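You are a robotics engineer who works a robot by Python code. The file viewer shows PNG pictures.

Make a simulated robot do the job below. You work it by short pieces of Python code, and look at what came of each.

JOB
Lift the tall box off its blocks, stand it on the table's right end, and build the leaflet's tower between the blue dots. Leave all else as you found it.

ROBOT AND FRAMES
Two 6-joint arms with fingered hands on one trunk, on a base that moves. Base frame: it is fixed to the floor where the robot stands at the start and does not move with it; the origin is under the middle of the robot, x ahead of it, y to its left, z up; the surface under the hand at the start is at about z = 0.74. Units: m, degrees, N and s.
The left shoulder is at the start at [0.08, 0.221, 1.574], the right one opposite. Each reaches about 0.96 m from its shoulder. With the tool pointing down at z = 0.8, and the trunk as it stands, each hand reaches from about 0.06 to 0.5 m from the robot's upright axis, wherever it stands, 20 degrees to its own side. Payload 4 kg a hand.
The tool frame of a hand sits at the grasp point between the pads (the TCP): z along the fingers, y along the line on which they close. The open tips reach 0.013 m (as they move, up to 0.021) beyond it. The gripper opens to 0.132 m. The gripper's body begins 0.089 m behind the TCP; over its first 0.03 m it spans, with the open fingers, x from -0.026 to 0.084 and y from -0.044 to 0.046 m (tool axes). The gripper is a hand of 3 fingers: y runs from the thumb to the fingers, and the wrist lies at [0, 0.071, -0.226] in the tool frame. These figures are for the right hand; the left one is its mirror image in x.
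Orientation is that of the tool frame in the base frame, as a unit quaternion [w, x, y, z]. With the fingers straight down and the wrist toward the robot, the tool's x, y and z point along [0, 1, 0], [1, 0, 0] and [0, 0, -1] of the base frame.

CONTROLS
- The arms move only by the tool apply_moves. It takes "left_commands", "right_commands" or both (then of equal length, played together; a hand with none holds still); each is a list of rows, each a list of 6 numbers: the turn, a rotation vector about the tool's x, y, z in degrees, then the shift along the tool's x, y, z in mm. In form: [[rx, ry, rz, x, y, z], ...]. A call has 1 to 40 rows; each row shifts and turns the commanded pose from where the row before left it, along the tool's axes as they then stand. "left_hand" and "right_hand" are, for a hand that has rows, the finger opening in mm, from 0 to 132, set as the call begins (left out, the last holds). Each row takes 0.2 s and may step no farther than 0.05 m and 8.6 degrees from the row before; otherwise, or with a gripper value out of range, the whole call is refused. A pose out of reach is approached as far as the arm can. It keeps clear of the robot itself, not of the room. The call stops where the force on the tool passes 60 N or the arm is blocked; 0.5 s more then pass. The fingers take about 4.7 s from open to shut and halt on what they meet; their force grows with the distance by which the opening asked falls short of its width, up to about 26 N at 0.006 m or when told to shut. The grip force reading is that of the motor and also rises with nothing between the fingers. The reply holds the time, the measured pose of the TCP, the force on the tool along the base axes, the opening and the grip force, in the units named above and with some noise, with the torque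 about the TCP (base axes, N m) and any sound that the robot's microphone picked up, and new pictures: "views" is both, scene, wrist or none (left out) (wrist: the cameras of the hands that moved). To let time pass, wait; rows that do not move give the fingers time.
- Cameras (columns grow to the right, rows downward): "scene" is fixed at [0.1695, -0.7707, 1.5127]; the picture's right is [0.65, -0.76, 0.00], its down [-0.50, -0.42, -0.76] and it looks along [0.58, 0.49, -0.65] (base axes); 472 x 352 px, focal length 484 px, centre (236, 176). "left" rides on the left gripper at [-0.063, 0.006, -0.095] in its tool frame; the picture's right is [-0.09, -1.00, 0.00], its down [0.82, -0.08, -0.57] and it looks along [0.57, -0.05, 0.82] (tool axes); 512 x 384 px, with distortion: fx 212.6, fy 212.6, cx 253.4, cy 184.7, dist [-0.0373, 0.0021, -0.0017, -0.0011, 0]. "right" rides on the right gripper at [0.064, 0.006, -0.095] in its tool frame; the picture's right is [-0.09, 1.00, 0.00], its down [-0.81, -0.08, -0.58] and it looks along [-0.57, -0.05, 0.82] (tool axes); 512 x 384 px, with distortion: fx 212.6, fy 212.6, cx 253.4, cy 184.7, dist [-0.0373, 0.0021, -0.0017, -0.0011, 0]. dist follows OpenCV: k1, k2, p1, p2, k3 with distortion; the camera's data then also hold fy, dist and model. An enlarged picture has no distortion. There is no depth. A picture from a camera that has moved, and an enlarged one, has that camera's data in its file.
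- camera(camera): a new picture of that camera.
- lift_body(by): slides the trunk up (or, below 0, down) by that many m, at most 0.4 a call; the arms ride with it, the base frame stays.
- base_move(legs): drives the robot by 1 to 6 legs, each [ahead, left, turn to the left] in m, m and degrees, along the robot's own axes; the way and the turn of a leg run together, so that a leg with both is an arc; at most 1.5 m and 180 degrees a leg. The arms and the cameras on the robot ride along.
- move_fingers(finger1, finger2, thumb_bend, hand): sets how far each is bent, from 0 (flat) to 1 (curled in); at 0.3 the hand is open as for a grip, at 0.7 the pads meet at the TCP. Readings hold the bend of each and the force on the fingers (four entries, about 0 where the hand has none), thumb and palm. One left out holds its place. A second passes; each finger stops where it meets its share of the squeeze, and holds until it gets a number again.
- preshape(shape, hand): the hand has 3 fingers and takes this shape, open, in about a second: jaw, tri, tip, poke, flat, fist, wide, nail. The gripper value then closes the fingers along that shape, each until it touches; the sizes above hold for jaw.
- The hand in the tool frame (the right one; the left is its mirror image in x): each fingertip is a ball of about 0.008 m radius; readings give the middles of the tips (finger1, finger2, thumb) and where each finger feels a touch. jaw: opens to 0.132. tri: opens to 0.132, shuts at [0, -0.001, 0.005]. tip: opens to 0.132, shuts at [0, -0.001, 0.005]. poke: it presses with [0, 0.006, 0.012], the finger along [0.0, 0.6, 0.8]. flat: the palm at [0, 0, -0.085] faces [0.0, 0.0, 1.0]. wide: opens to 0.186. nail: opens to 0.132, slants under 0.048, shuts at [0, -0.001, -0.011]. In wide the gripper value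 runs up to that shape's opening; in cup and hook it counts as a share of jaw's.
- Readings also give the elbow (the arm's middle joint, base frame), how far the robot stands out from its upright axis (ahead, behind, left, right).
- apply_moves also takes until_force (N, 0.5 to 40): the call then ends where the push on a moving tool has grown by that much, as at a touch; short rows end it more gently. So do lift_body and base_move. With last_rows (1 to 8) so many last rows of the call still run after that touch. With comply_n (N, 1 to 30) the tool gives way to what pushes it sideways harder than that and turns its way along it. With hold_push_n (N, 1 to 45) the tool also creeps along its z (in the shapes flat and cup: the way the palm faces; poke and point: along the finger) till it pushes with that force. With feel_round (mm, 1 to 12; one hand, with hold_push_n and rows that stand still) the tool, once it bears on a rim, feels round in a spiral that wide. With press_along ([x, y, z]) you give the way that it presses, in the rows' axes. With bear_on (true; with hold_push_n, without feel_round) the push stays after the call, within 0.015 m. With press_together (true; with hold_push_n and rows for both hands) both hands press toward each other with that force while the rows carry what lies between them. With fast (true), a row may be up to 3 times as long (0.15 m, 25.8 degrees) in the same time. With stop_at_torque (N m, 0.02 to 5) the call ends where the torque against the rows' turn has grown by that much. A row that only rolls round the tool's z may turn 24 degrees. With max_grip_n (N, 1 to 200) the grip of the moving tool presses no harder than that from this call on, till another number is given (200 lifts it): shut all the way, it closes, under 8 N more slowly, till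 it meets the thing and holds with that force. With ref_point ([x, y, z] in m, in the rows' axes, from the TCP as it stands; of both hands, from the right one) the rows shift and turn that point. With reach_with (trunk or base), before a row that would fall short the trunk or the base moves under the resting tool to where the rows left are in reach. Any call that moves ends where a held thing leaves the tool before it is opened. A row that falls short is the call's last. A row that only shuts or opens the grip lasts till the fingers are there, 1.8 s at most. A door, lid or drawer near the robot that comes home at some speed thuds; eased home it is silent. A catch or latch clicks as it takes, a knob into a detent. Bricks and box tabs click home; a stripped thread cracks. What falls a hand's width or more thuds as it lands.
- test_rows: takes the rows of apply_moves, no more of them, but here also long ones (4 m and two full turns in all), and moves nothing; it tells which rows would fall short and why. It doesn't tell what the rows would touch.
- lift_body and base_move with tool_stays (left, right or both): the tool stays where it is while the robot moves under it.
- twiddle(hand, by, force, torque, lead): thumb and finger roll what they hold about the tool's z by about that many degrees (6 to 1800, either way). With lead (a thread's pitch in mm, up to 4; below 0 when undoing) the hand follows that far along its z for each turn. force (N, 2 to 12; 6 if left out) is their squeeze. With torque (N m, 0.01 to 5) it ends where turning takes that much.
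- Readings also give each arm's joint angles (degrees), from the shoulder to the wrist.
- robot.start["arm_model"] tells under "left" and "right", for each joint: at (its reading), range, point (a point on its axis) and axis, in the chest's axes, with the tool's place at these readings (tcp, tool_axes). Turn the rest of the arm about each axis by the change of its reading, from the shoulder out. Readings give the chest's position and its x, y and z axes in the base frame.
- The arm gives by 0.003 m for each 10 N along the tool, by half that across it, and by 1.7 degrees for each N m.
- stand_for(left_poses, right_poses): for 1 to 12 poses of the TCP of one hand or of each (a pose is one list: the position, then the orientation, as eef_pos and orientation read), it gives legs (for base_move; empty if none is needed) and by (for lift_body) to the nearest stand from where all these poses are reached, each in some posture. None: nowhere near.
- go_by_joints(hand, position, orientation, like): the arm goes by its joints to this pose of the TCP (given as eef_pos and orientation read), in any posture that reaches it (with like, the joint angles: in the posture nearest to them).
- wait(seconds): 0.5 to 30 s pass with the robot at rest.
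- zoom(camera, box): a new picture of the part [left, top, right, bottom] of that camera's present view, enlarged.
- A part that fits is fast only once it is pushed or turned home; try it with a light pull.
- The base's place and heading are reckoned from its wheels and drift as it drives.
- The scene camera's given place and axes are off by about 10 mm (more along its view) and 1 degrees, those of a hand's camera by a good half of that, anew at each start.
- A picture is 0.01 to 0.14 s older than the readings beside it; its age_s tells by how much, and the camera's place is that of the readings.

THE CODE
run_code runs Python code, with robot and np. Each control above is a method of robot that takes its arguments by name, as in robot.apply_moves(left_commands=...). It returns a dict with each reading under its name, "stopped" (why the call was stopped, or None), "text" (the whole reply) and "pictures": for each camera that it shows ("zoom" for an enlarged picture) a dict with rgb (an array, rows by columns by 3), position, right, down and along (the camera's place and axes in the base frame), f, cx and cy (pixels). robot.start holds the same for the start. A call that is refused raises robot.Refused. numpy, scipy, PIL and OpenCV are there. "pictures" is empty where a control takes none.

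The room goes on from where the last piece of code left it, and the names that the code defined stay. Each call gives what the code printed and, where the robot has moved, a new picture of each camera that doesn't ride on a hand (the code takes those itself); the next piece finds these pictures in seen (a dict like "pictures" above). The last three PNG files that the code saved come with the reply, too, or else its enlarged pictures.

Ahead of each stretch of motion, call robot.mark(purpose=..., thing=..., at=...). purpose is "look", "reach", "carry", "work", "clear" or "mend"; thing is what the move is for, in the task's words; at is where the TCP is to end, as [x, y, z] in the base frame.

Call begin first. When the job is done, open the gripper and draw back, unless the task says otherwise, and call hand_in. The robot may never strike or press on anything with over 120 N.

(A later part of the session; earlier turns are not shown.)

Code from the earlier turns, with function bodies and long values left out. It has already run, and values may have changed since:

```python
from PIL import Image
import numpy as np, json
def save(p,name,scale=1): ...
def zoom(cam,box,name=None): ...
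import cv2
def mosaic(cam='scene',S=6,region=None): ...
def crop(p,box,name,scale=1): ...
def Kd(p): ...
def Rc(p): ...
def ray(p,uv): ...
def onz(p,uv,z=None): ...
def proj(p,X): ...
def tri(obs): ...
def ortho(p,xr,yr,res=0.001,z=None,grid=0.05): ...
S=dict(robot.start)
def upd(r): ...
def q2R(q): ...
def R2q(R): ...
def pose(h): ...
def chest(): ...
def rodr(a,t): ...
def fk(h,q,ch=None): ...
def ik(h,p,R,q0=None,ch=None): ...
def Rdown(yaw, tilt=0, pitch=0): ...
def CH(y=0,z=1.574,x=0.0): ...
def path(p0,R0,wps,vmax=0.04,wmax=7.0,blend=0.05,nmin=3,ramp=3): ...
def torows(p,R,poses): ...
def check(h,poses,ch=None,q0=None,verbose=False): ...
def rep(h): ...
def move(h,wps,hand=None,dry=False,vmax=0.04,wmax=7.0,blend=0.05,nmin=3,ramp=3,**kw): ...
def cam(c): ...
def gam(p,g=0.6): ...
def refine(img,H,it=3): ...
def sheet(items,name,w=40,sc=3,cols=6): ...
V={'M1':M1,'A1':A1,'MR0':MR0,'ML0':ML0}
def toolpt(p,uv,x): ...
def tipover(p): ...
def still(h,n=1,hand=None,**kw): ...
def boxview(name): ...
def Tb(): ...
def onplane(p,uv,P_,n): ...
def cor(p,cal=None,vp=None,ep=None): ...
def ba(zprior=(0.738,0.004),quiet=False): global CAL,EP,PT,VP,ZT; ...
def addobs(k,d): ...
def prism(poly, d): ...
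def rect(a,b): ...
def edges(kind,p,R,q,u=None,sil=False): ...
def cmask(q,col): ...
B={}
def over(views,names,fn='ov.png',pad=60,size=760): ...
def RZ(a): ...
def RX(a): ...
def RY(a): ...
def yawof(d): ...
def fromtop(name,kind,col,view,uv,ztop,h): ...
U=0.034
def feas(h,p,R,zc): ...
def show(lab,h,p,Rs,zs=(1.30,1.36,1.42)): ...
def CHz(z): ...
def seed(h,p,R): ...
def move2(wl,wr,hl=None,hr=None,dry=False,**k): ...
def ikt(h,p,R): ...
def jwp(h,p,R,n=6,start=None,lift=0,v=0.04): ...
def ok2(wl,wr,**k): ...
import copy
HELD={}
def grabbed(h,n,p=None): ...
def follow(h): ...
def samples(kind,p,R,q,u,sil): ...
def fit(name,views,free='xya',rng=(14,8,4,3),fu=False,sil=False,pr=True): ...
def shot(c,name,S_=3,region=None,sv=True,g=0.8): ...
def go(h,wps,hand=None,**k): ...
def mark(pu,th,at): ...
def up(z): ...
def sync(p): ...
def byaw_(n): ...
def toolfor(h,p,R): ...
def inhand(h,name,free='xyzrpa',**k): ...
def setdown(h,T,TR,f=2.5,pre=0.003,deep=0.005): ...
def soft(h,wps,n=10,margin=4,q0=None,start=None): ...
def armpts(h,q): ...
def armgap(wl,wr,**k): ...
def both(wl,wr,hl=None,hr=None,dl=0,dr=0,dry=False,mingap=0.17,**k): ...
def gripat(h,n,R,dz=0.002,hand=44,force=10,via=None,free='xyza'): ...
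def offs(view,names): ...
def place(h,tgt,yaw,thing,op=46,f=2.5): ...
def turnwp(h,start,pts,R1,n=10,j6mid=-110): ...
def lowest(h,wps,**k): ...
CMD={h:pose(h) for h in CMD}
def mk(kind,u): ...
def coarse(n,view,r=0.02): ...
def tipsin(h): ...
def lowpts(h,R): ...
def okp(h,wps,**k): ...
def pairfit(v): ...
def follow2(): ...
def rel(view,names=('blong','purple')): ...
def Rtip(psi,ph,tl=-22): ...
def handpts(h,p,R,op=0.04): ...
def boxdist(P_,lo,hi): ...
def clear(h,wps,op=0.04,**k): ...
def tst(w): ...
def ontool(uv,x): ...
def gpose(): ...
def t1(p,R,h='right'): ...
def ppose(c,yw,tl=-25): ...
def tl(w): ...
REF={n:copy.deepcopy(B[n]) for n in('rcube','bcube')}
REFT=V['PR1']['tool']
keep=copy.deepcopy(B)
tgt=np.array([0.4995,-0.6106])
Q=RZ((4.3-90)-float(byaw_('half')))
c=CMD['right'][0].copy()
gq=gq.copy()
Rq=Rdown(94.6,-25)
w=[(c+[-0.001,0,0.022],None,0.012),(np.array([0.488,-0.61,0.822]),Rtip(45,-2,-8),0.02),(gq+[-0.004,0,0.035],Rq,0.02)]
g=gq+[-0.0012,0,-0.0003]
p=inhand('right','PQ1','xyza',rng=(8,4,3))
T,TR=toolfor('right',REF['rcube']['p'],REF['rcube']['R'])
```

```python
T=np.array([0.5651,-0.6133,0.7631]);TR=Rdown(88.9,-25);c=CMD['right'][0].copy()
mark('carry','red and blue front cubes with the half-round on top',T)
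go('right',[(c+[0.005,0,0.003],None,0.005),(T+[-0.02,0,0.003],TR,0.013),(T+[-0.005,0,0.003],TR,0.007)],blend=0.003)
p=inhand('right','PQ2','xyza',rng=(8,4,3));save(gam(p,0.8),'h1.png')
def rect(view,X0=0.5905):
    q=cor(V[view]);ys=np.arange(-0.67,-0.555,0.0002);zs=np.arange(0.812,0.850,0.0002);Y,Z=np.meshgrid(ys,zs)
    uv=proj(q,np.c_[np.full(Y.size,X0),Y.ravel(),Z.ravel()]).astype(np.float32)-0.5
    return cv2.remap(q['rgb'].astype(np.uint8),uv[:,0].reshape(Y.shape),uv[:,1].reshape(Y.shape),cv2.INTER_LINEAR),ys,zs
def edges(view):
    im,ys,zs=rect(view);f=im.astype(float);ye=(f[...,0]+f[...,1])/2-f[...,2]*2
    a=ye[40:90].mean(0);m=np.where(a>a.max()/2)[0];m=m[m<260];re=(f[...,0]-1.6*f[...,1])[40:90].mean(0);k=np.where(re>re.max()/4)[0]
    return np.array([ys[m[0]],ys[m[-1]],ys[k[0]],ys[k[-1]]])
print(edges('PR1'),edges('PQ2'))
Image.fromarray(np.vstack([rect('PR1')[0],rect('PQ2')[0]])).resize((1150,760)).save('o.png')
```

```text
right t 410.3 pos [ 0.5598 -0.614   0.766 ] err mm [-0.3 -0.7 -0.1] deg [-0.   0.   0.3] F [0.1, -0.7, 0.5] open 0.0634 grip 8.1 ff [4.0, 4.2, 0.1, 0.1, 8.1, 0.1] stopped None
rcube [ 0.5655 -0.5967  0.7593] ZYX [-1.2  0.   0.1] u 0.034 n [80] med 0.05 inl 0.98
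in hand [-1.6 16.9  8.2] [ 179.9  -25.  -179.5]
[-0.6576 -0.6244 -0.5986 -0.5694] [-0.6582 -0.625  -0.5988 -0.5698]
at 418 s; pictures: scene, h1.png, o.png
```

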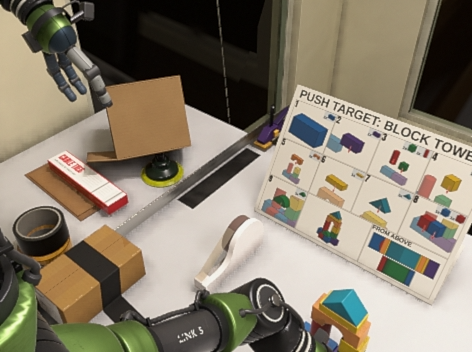

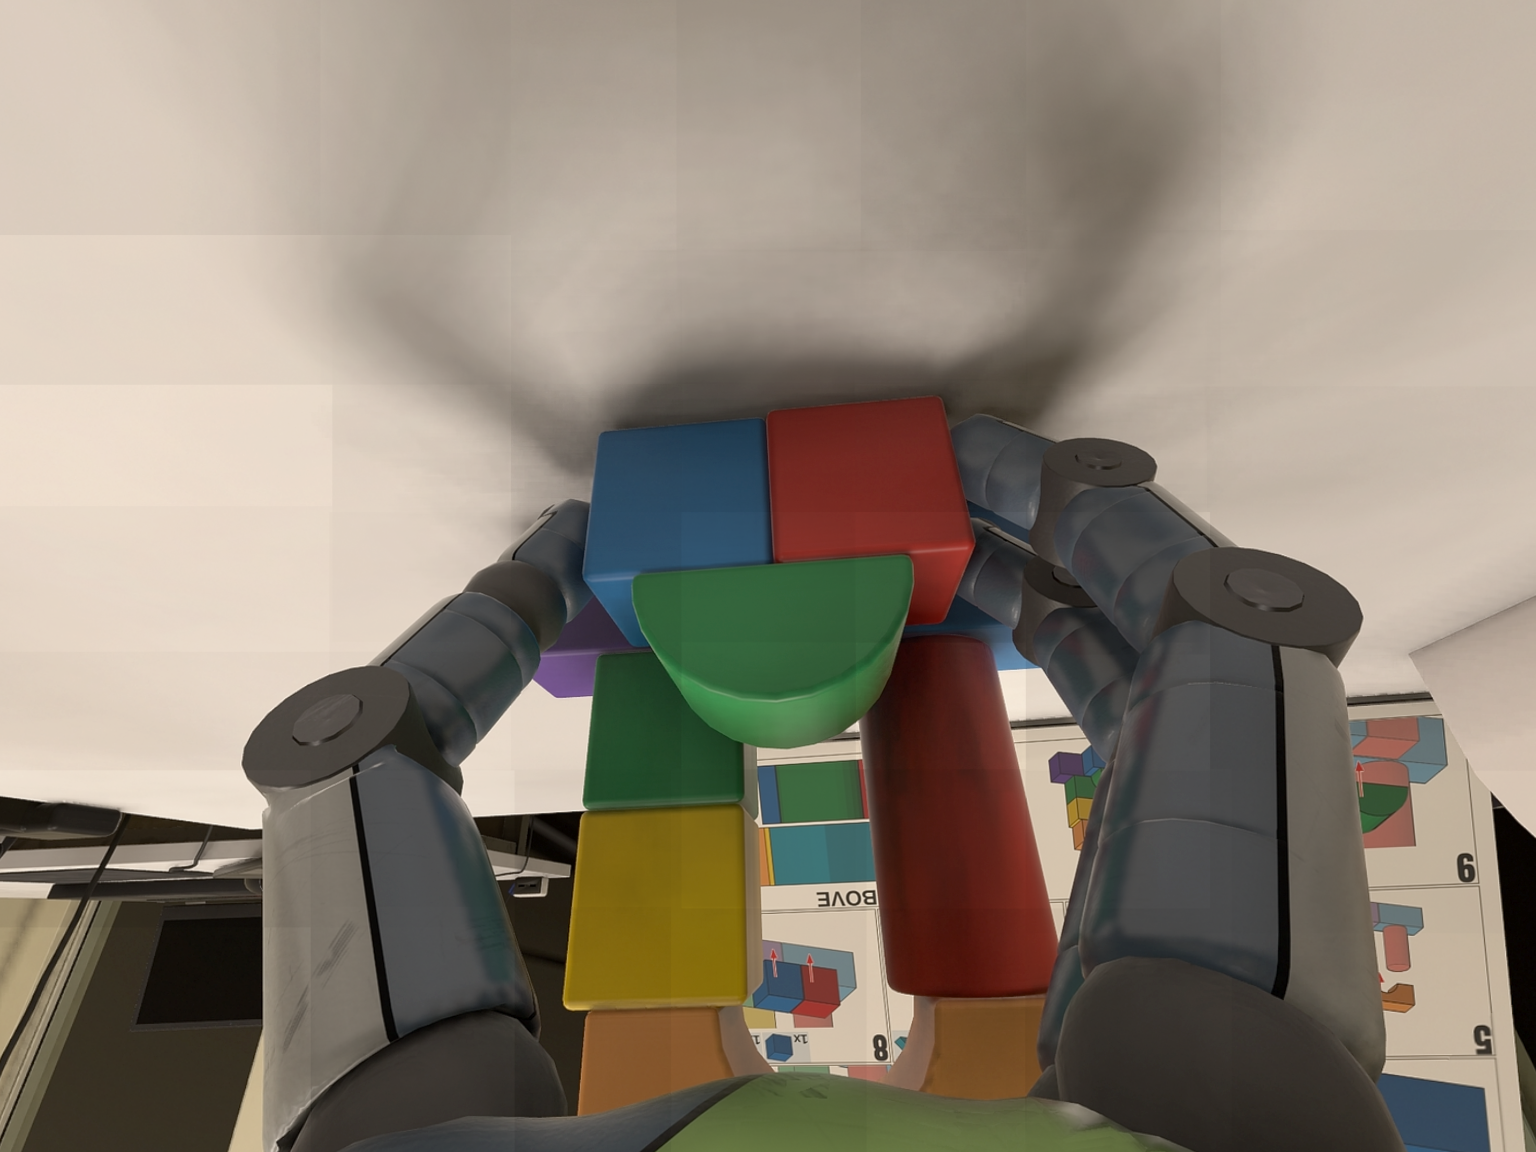

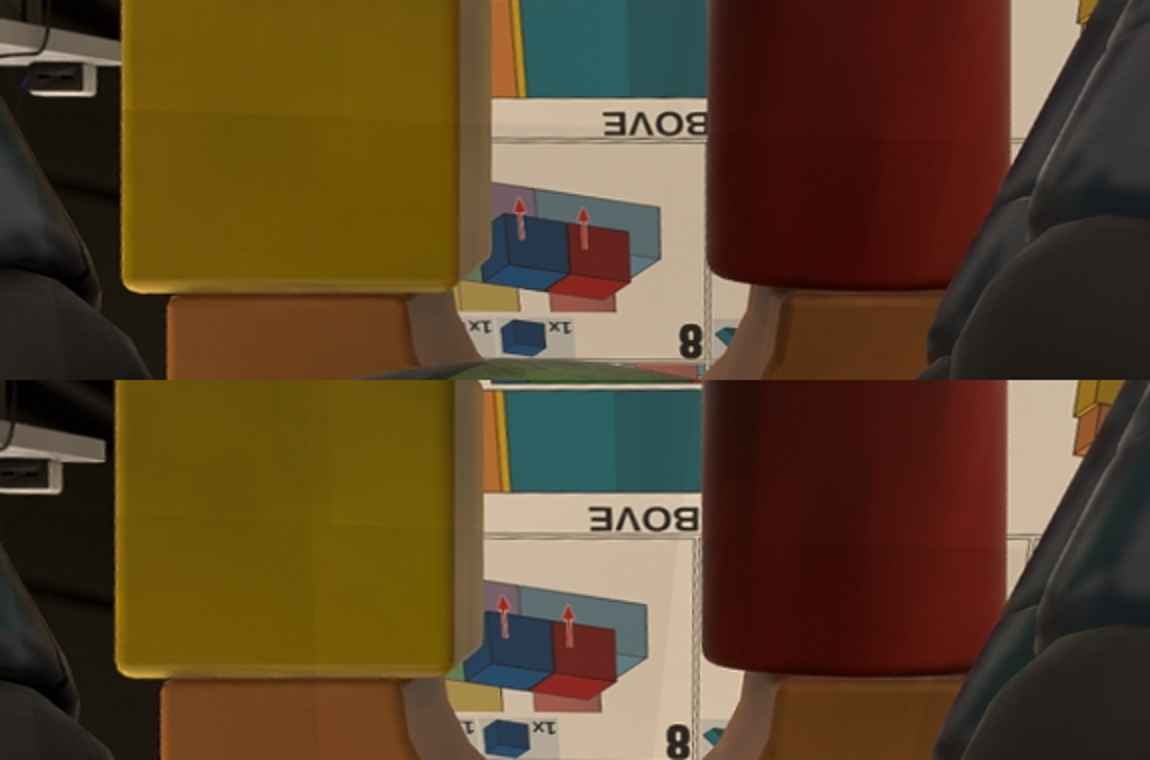

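```python
c=CMD['right'][0].copy();T=np.array([c[0]+0.0046,c[1],0.7628]);print(c,T)
setdown('right',T,CMD['right'][1],f=2.0,pre=0.002,deep=0.003)
p=inhand('right','PQ3','xyza',rng=(8,4,3));save(gam(p,0.8),'h1.png');print(edges('PR1'),edges('PQ3'),REF['rcube']['p'])
```

```text
[ 0.5604 -0.6135  0.766 ] [ 0.565  -0.6135  0.7628]
right t 421.2 pos [ 0.5648 -0.6131  0.7626] err mm [-0.2  0.4  2.8] deg [ 0.   0.1 -0.1] F [0.1, 0.2, 0.4] open 0.0633 grip 8.4 ff [4.3, 4.5, 0.0, 0.0, 8.7, 0.0] stopped stopped in row 5 (right hand): the force on the tool changed by as much as was asked; the commanded pose now lies on the row's line, as far along as the tool got
Traceback (most recent call last):
  File "code50", line 4, in samples
    v,F,N,E=mk(kind,u);o=R.T@(q['position']-p);vis=[N[j]@(o-v[f[0]])>0 for j,f in enumerate(F)];X=[];D=[];O=[];Wt=[]
            ~~^^^^^^^^
  File "code84", line 4, in mk
    if kind!='tri':return mk0(kind,u)
                          ~~~^^^^^^^^
  File "code34", line 13, in mk
    if kind=='cube':v,F=prism(rect(u,u),u)
                              ~~~~^^^^^
  File "code143", line 6, in rect
    q=cor(V[view]);ys=np.arange(-0.67,-0.555,0.0002);zs=np.arange(0.812,0.850,0.0002);Y,Z=np.meshgrid(ys,zs)
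          ~^^^^^^
KeyError: 0.034
at 429 s; pictures: scene, 2842_zoom.png, 2843_zoom.png, 2844_zoom.png
```

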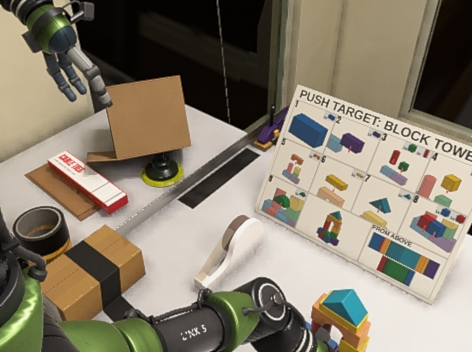

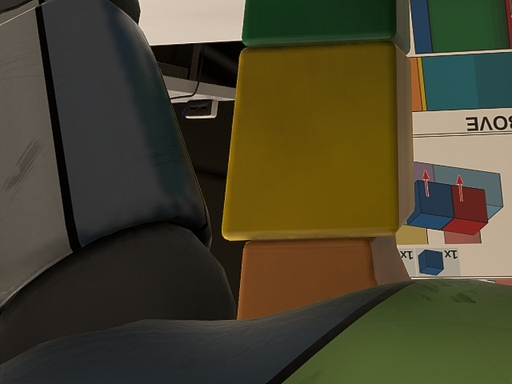

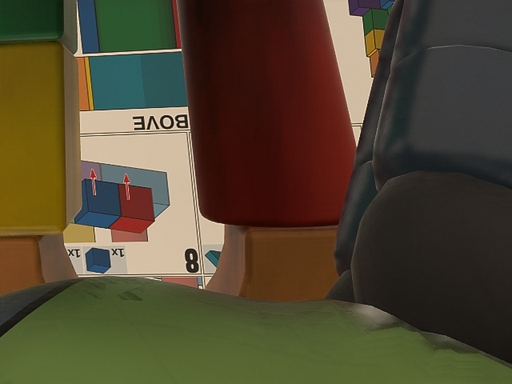

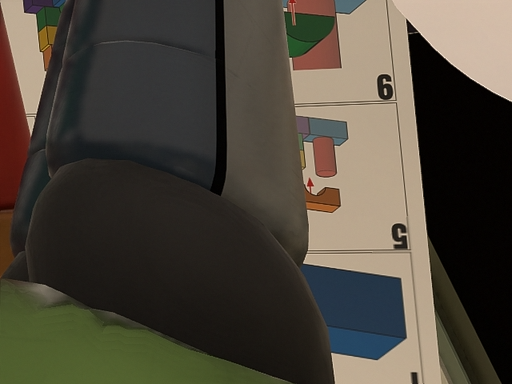

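```python
print(edges('PR1'),edges('PQ3'));rectv=rect
def rect(w,h):return [(-w/2,-h/2),(w/2,-h/2),(w/2,h/2),(-w/2,h/2)]
sync(V['PQ3']);fit('rcube',['PQ3'],'xyza',rng=(8,4,3));HELD.pop('right',None)
c=CMD['right'][0].copy()
w=[(c+[-0.04,0,0.012],None,0.014),(np.array([0.485,-0.614,0.835]),Rdown(89,-22),0.025)]
clear('right',w,0.085,blend=0.015);assert okp('right',w,blend=0.015)
mark('clear','finished tower',w[-1][0])
still('right',1,hand=76)
go('right',w,hand=100,blend=0.015)
p=shot('right','END',S_=4,sv=False);sync(p)
Image.fromarray(np.array(Image.fromarray((255*(p['rgb']/255.)**0.8).astype(np.uint8)).rotate(180))).save('h1.png')
ps=shot('scene','X',S_=3)
```

```text
[-0.6576 -0.6244 -0.5986 -0.5694] [-0.657 -0.624 -0.598 -0.569]
rcube [ 0.5705 -0.5959  0.7563] ZYX [-0.9  0.1  0.1] u 0.034 n [80] med 0.05 inl 1.0
tower 0.008 0.13; base 0.0 0.229; cubes 0.022 0.216; box 0.265 0.41; parcel 0.306 0.342; disp 0.207 0.291; rolls 0.452 0.468; wall 0.894 0.892 low 0.742
right t 432.0 pos [ 0.5649 -0.6131  0.7629] err mm [-0.2 -0.2  0.4] deg [-0.1 -0.1 -0. ] F [-0.1, 0.0, -0.2] open 0.0754 grip 0.1 ff [0.0, 0.0, 0.0, 0.0, 0.0, 0.1] stopped None
right t 434.4 pos [ 0.484  -0.6147  0.8342] err mm [-1.  -0.7 -0.8] deg [-0.1 -0.3  0.1] F [-0.5, 0.8, 0.3] open 0.0994 grip 0.1 ff [0.1, 0.0, 0.0, 0.0, 0.0, 0.0] stopped None
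at 434 s; pictures: scene, X.png
```

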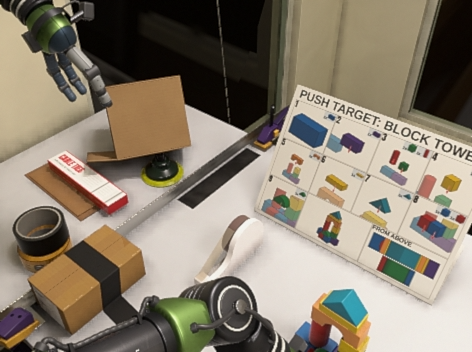

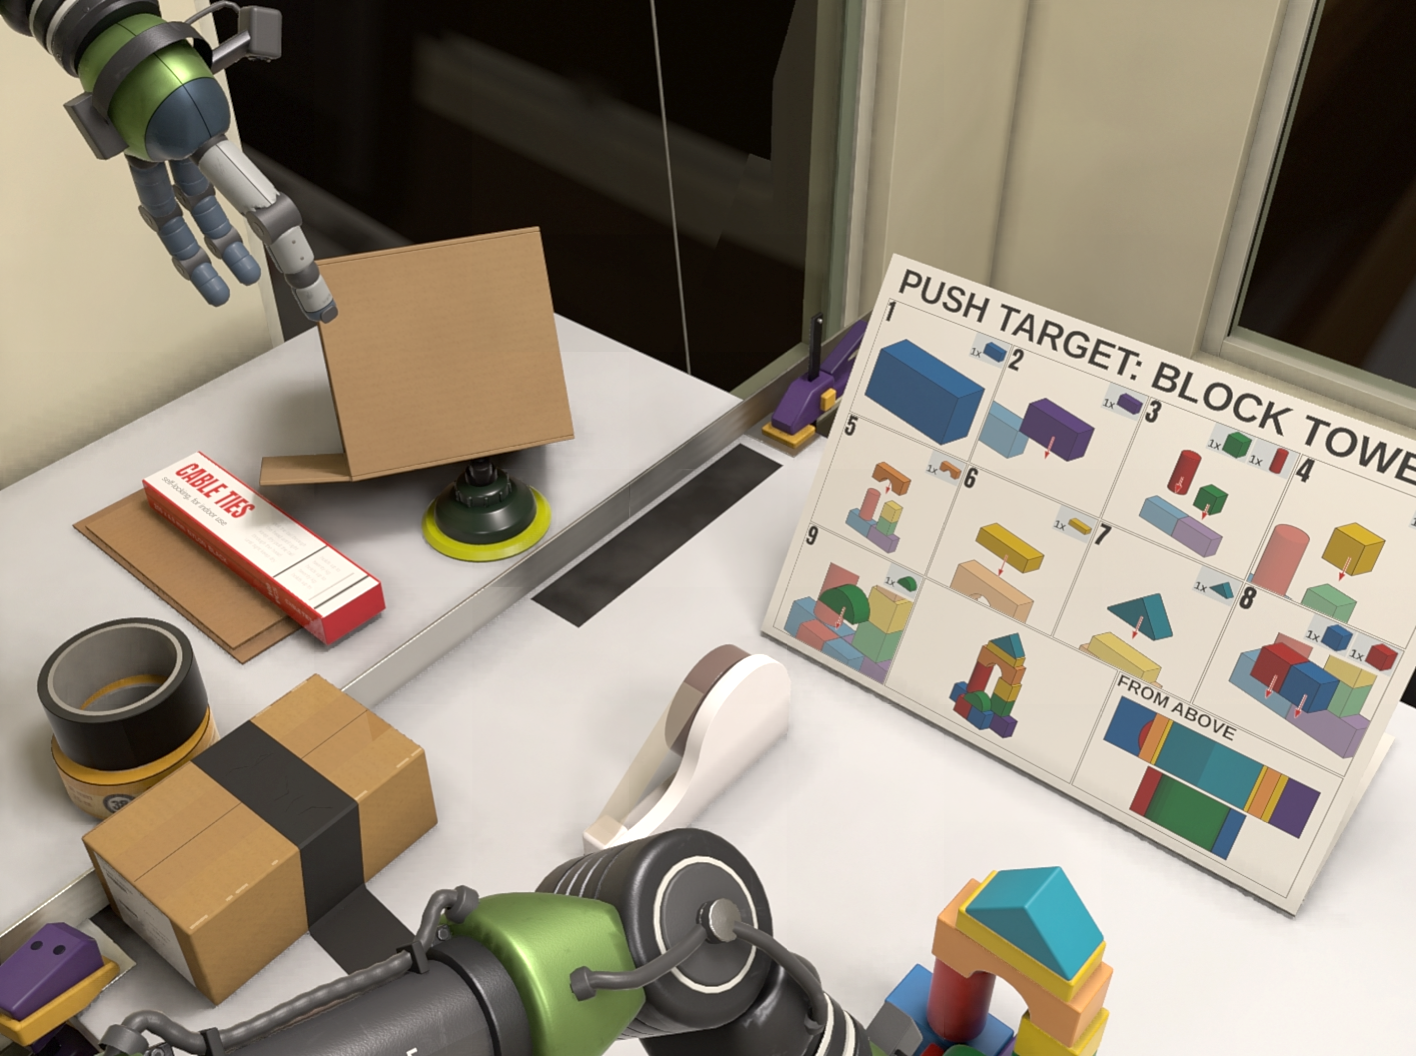

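```python
p=V['END'];im=gam(p,0.8);im=im['rgb'] if isinstance(im,dict) else np.asarray(im)
save(np.ascontiguousarray(im[::-1,::-1]),'end.png')
B['bcube']=copy.deepcopy(REF['bcube']);B['half']['p']=np.array([0.5712,-0.6135,0.7725]);B['half']['R']=RZ(-91)
for n in('rcube','bcube','half','blong','purple'):fit(n,['END'],'xyza',rng=(10,4,3))
over(['END'],['half','rcube','bcube','blong','purple'],'o.png')
crop(shot('scene','X',S_=6,sv=False),(1500,1000,2800,1850),'c.png')
```

```text
Traceback (most recent call last):
  File "code146", line 2, in <module>
    save(np.ascontiguousarray(im[::-1,::-1]),'end.png')
    ~~~~^^^^^^^^^^^^^^^^^^^^^^^^^^^^^^^^^^^^^^^^^^^^^^^
  File "code1", line 5, in save
    im=Image.fromarray(np.asarray(p['rgb']).astype(np.uint8))
                                  ~^^^^^^^
IndexError: only integers, slices (`:`), ellipsis (`...`), numpy.newaxis (`None`) and integer or boolean arrays are valid indices
at 434 s; pictures: none, as the robot has not moved
```

```python
save({'rgb':np.ascontiguousarray(im[::-1,::-1])},'end.png')
B['bcube']=copy.deepcopy(REF['bcube']);B['half']['p']=np.array([0.5712,-0.6135,0.7725]);B['half']['R']=RZ(-91)
for n in('rcube','bcube','half','blong','purple'):fit(n,['END'],'xyza',rng=(10,4,3))
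over(['END'],['half','rcube','bcube','blong','purple'],'o.png')
crop(shot('scene','X',S_=6,sv=False),(1500,1000,2800,1850),'c.png')
```

```text
rcube [ 0.5697 -0.5967  0.7556] ZYX [-0.9  0.1  0.1] u 0.034 n [89] med 0.06 inl 1.0
bcube [ 0.5724 -0.6311  0.7541] ZYX [178.3   0.   -0.1] u 0.034 n [108] med 0.19 inl 1.0
half [ 0.5671 -0.6143  0.7742] ZYX [-91.3   0.    0. ] u 0.034 n [74] med 0.16 inl 0.93
blong [ 0.6094 -0.5776  0.7538] ZYX [-91.1   0.    0. ] u 0.034 n [72] med 0.08 inl 1.0
purple [ 0.6091 -0.648   0.7536] ZYX [88.5  0.   0. ] u 0.034 n [62] med 0.03 inl 1.0
Traceback (most recent call last):
  File "code147", line 4, in <module>
    over(['END'],['half','rcube','bcube','blong','purple'],'o.png')
    ~~~~^^^^^^^^^^^^^^^^^^^^^^^^^^^^^^^^^^^^^^^^^^^^^^^^^^^^^^^^^^^
  File "code34", line 65, in over
    q=cor(V[k]);segs=[proj(q,np.array([a,c])@B[n]['R'].T+B[n]['p']) for n in names for a,c,_,_ in edges(B[n]['kind'],B[n]['p'],B[n]['R'],q)]
                                                                                                  ~~~~~^^^^^^^^^^^^^^^^^^^^^^^^^^^^^^^^^^^^
TypeError: edges() takes 1 positional argument but 4 were given
at 434 s; pictures: none, as the robot has not moved
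```

View end.png

```text
The path end.png is not an absolute path, it should start with `/`. Maybe you meant /end.png?
```

```python
a=Image.fromarray(np.ascontiguousarray(im[::-1,::-1]).astype(np.uint8));print(a.size)
a.resize((1280,960)).save('end2.png')
ps=shot('scene','X',S_=6,sv=False);b=Image.fromarray(ps['rgb'].astype(np.uint8)).crop((1850,1240,2120,1500)).resize((830,800))
c_=a.crop((700,0,1400,1250)).resize((448,800));o=Image.new('RGB',(1278,800));o.paste(c_,(0,0));o.paste(b,(448,0));o.save('cmp.png')
s0=robot.start['pictures']['scene']['rgb'];s1=robot.camera(camera='scene')['pictures']['scene']['rgb']
Image.fromarray(np.hstack([s0,s1]).astype(np.uint8)).resize((1416,528)).save('se.png')
```

```text
(2048, 1536)
at 434 s; pictures: end2.png, cmp.png, se.png
```

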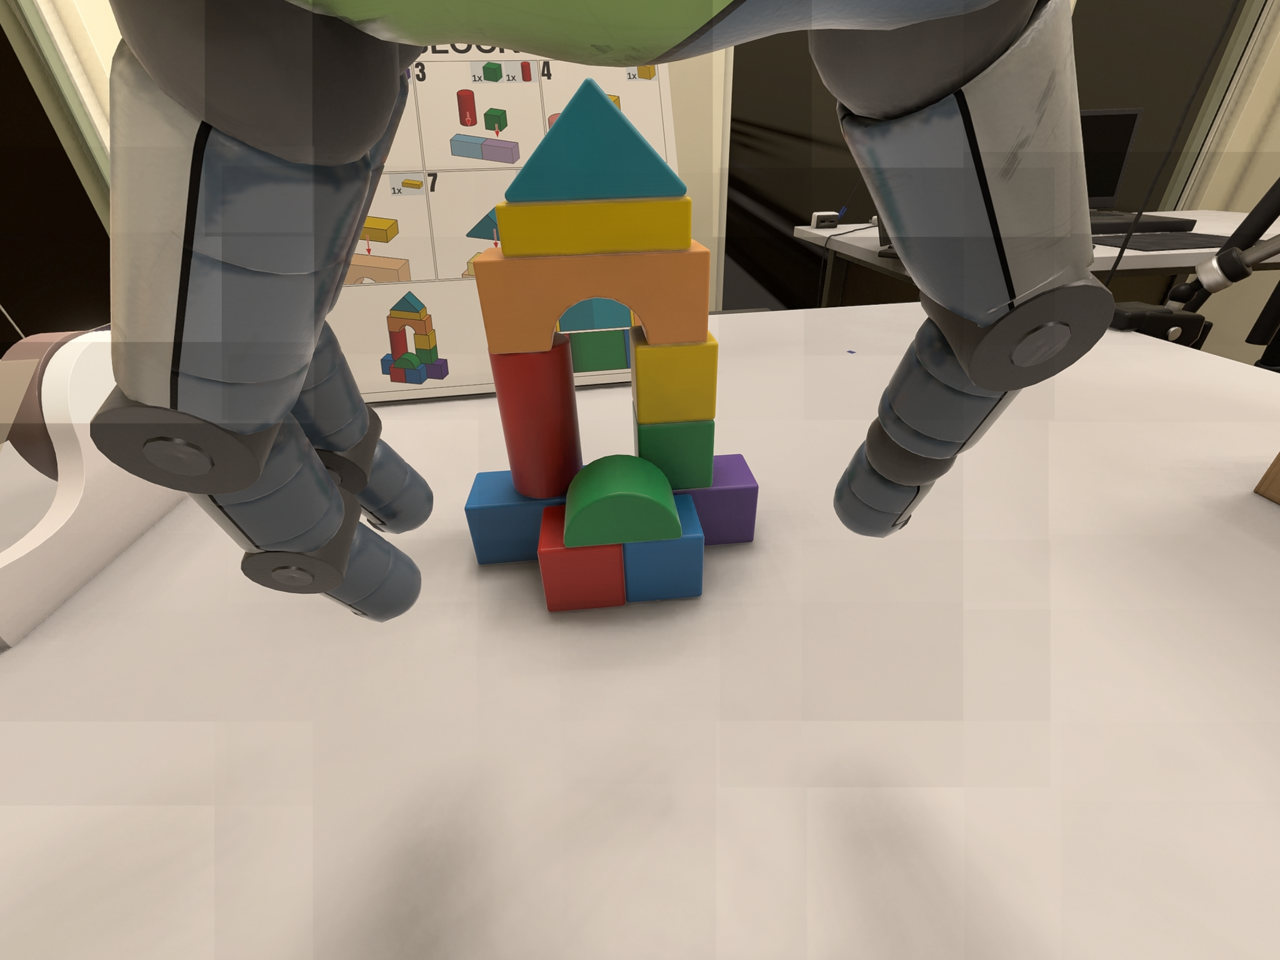

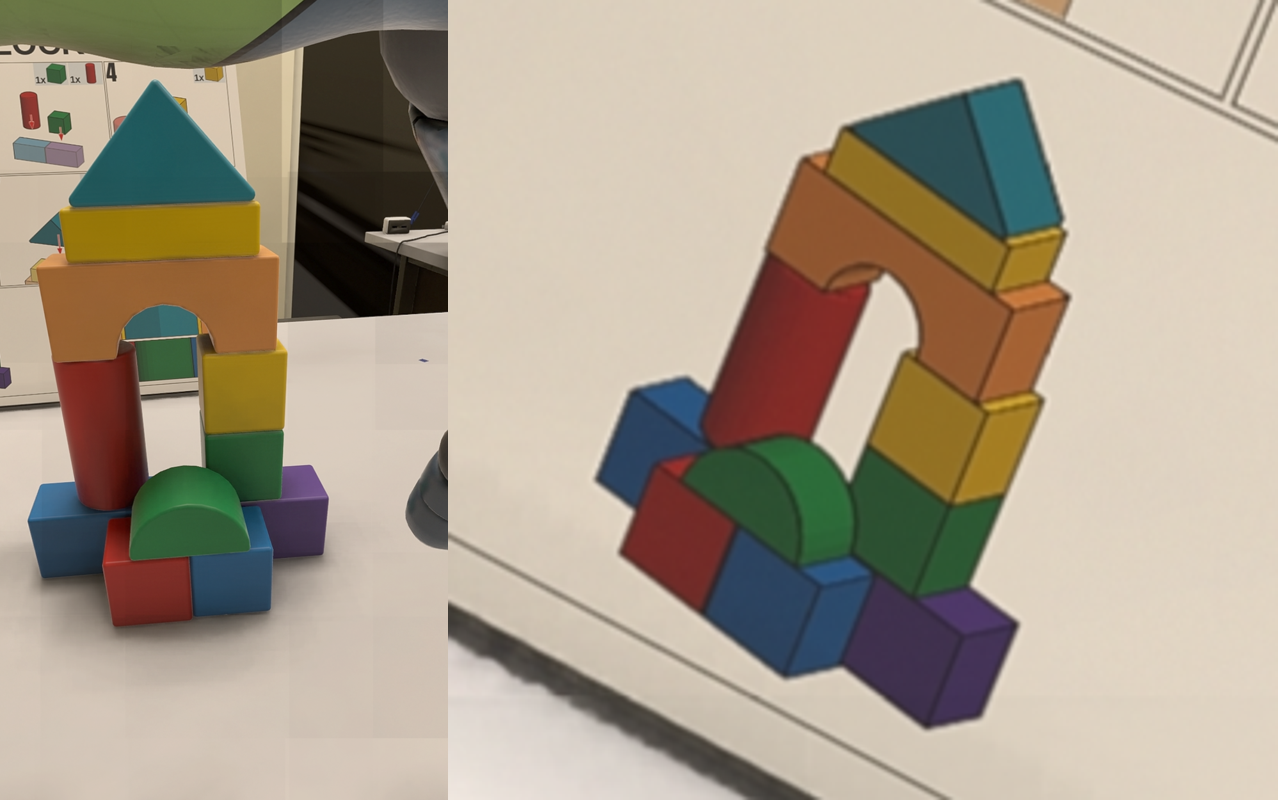

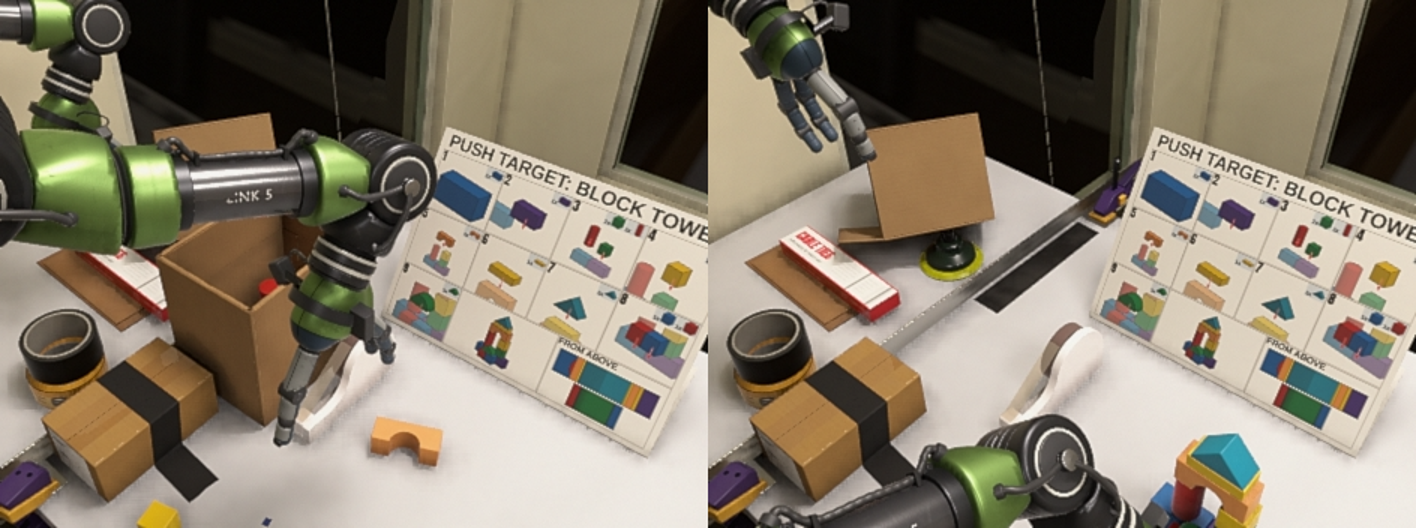

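```python
for P,tlt in (([0.43,-0.63,0.87],-15),([0.43,-0.63,0.87],-8),([0.44,-0.65,0.88],-10)):
    w=[(np.array(P),Rdown(89,tlt),0.025)]
    if okp('right',w):break
else:raise RuntimeError('no way')
mark('clear','finished tower',w[0][0]);go('right',w)
p=shot('right','END2',S_=2,sv=False);im=gam(p,0.8)['rgb'];save({'rgb':np.ascontiguousarray(im[::-1,::-1])},'end.png')
p=shot('left','END3',S_=2)
```

```text
right t 435.9 pos [ 0.4316 -0.6307  0.869 ] err mm [ 1.6 -0.7 -1. ] deg [ 0.3 -0.1 -0.1] F [-0.6, -0.2, 0.0] open 0.0994 grip 0.2 ff [0.0, 0.1, 0.1, 0.0, 0.0, 0.0] stopped None
at 436 s; pictures: scene, end.png, END3.png
```

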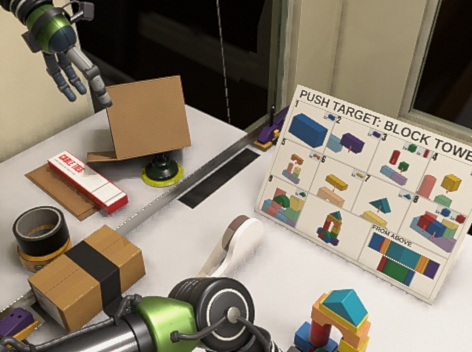

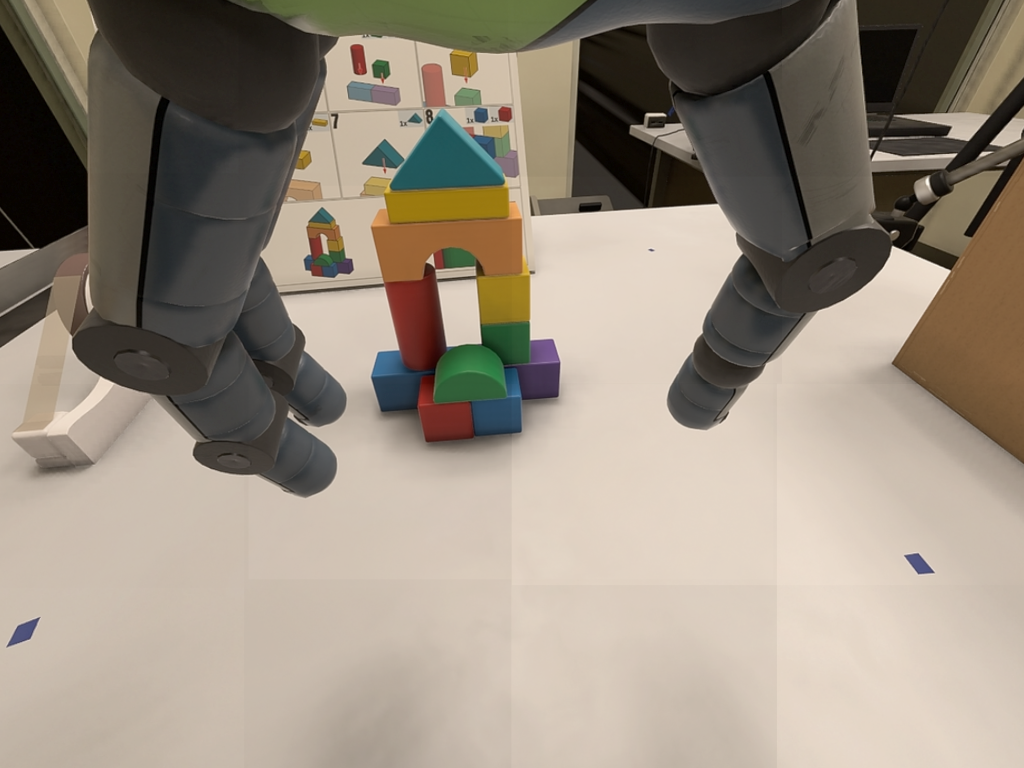

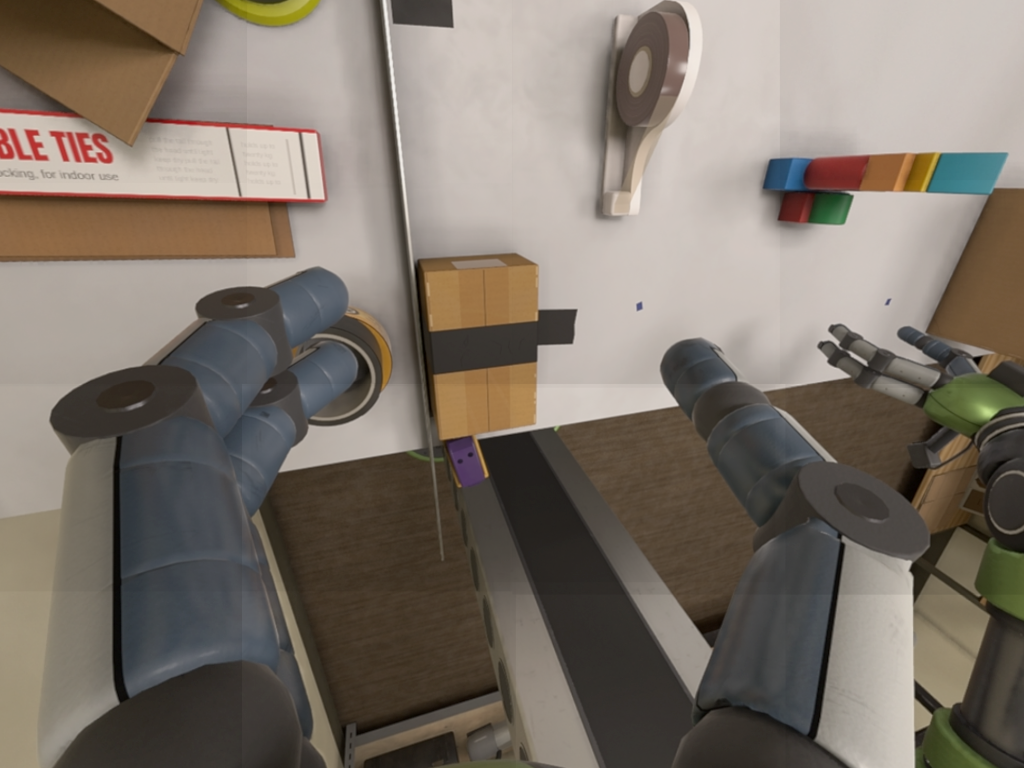

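Request:
hand_in()

```text
Handed in.
```

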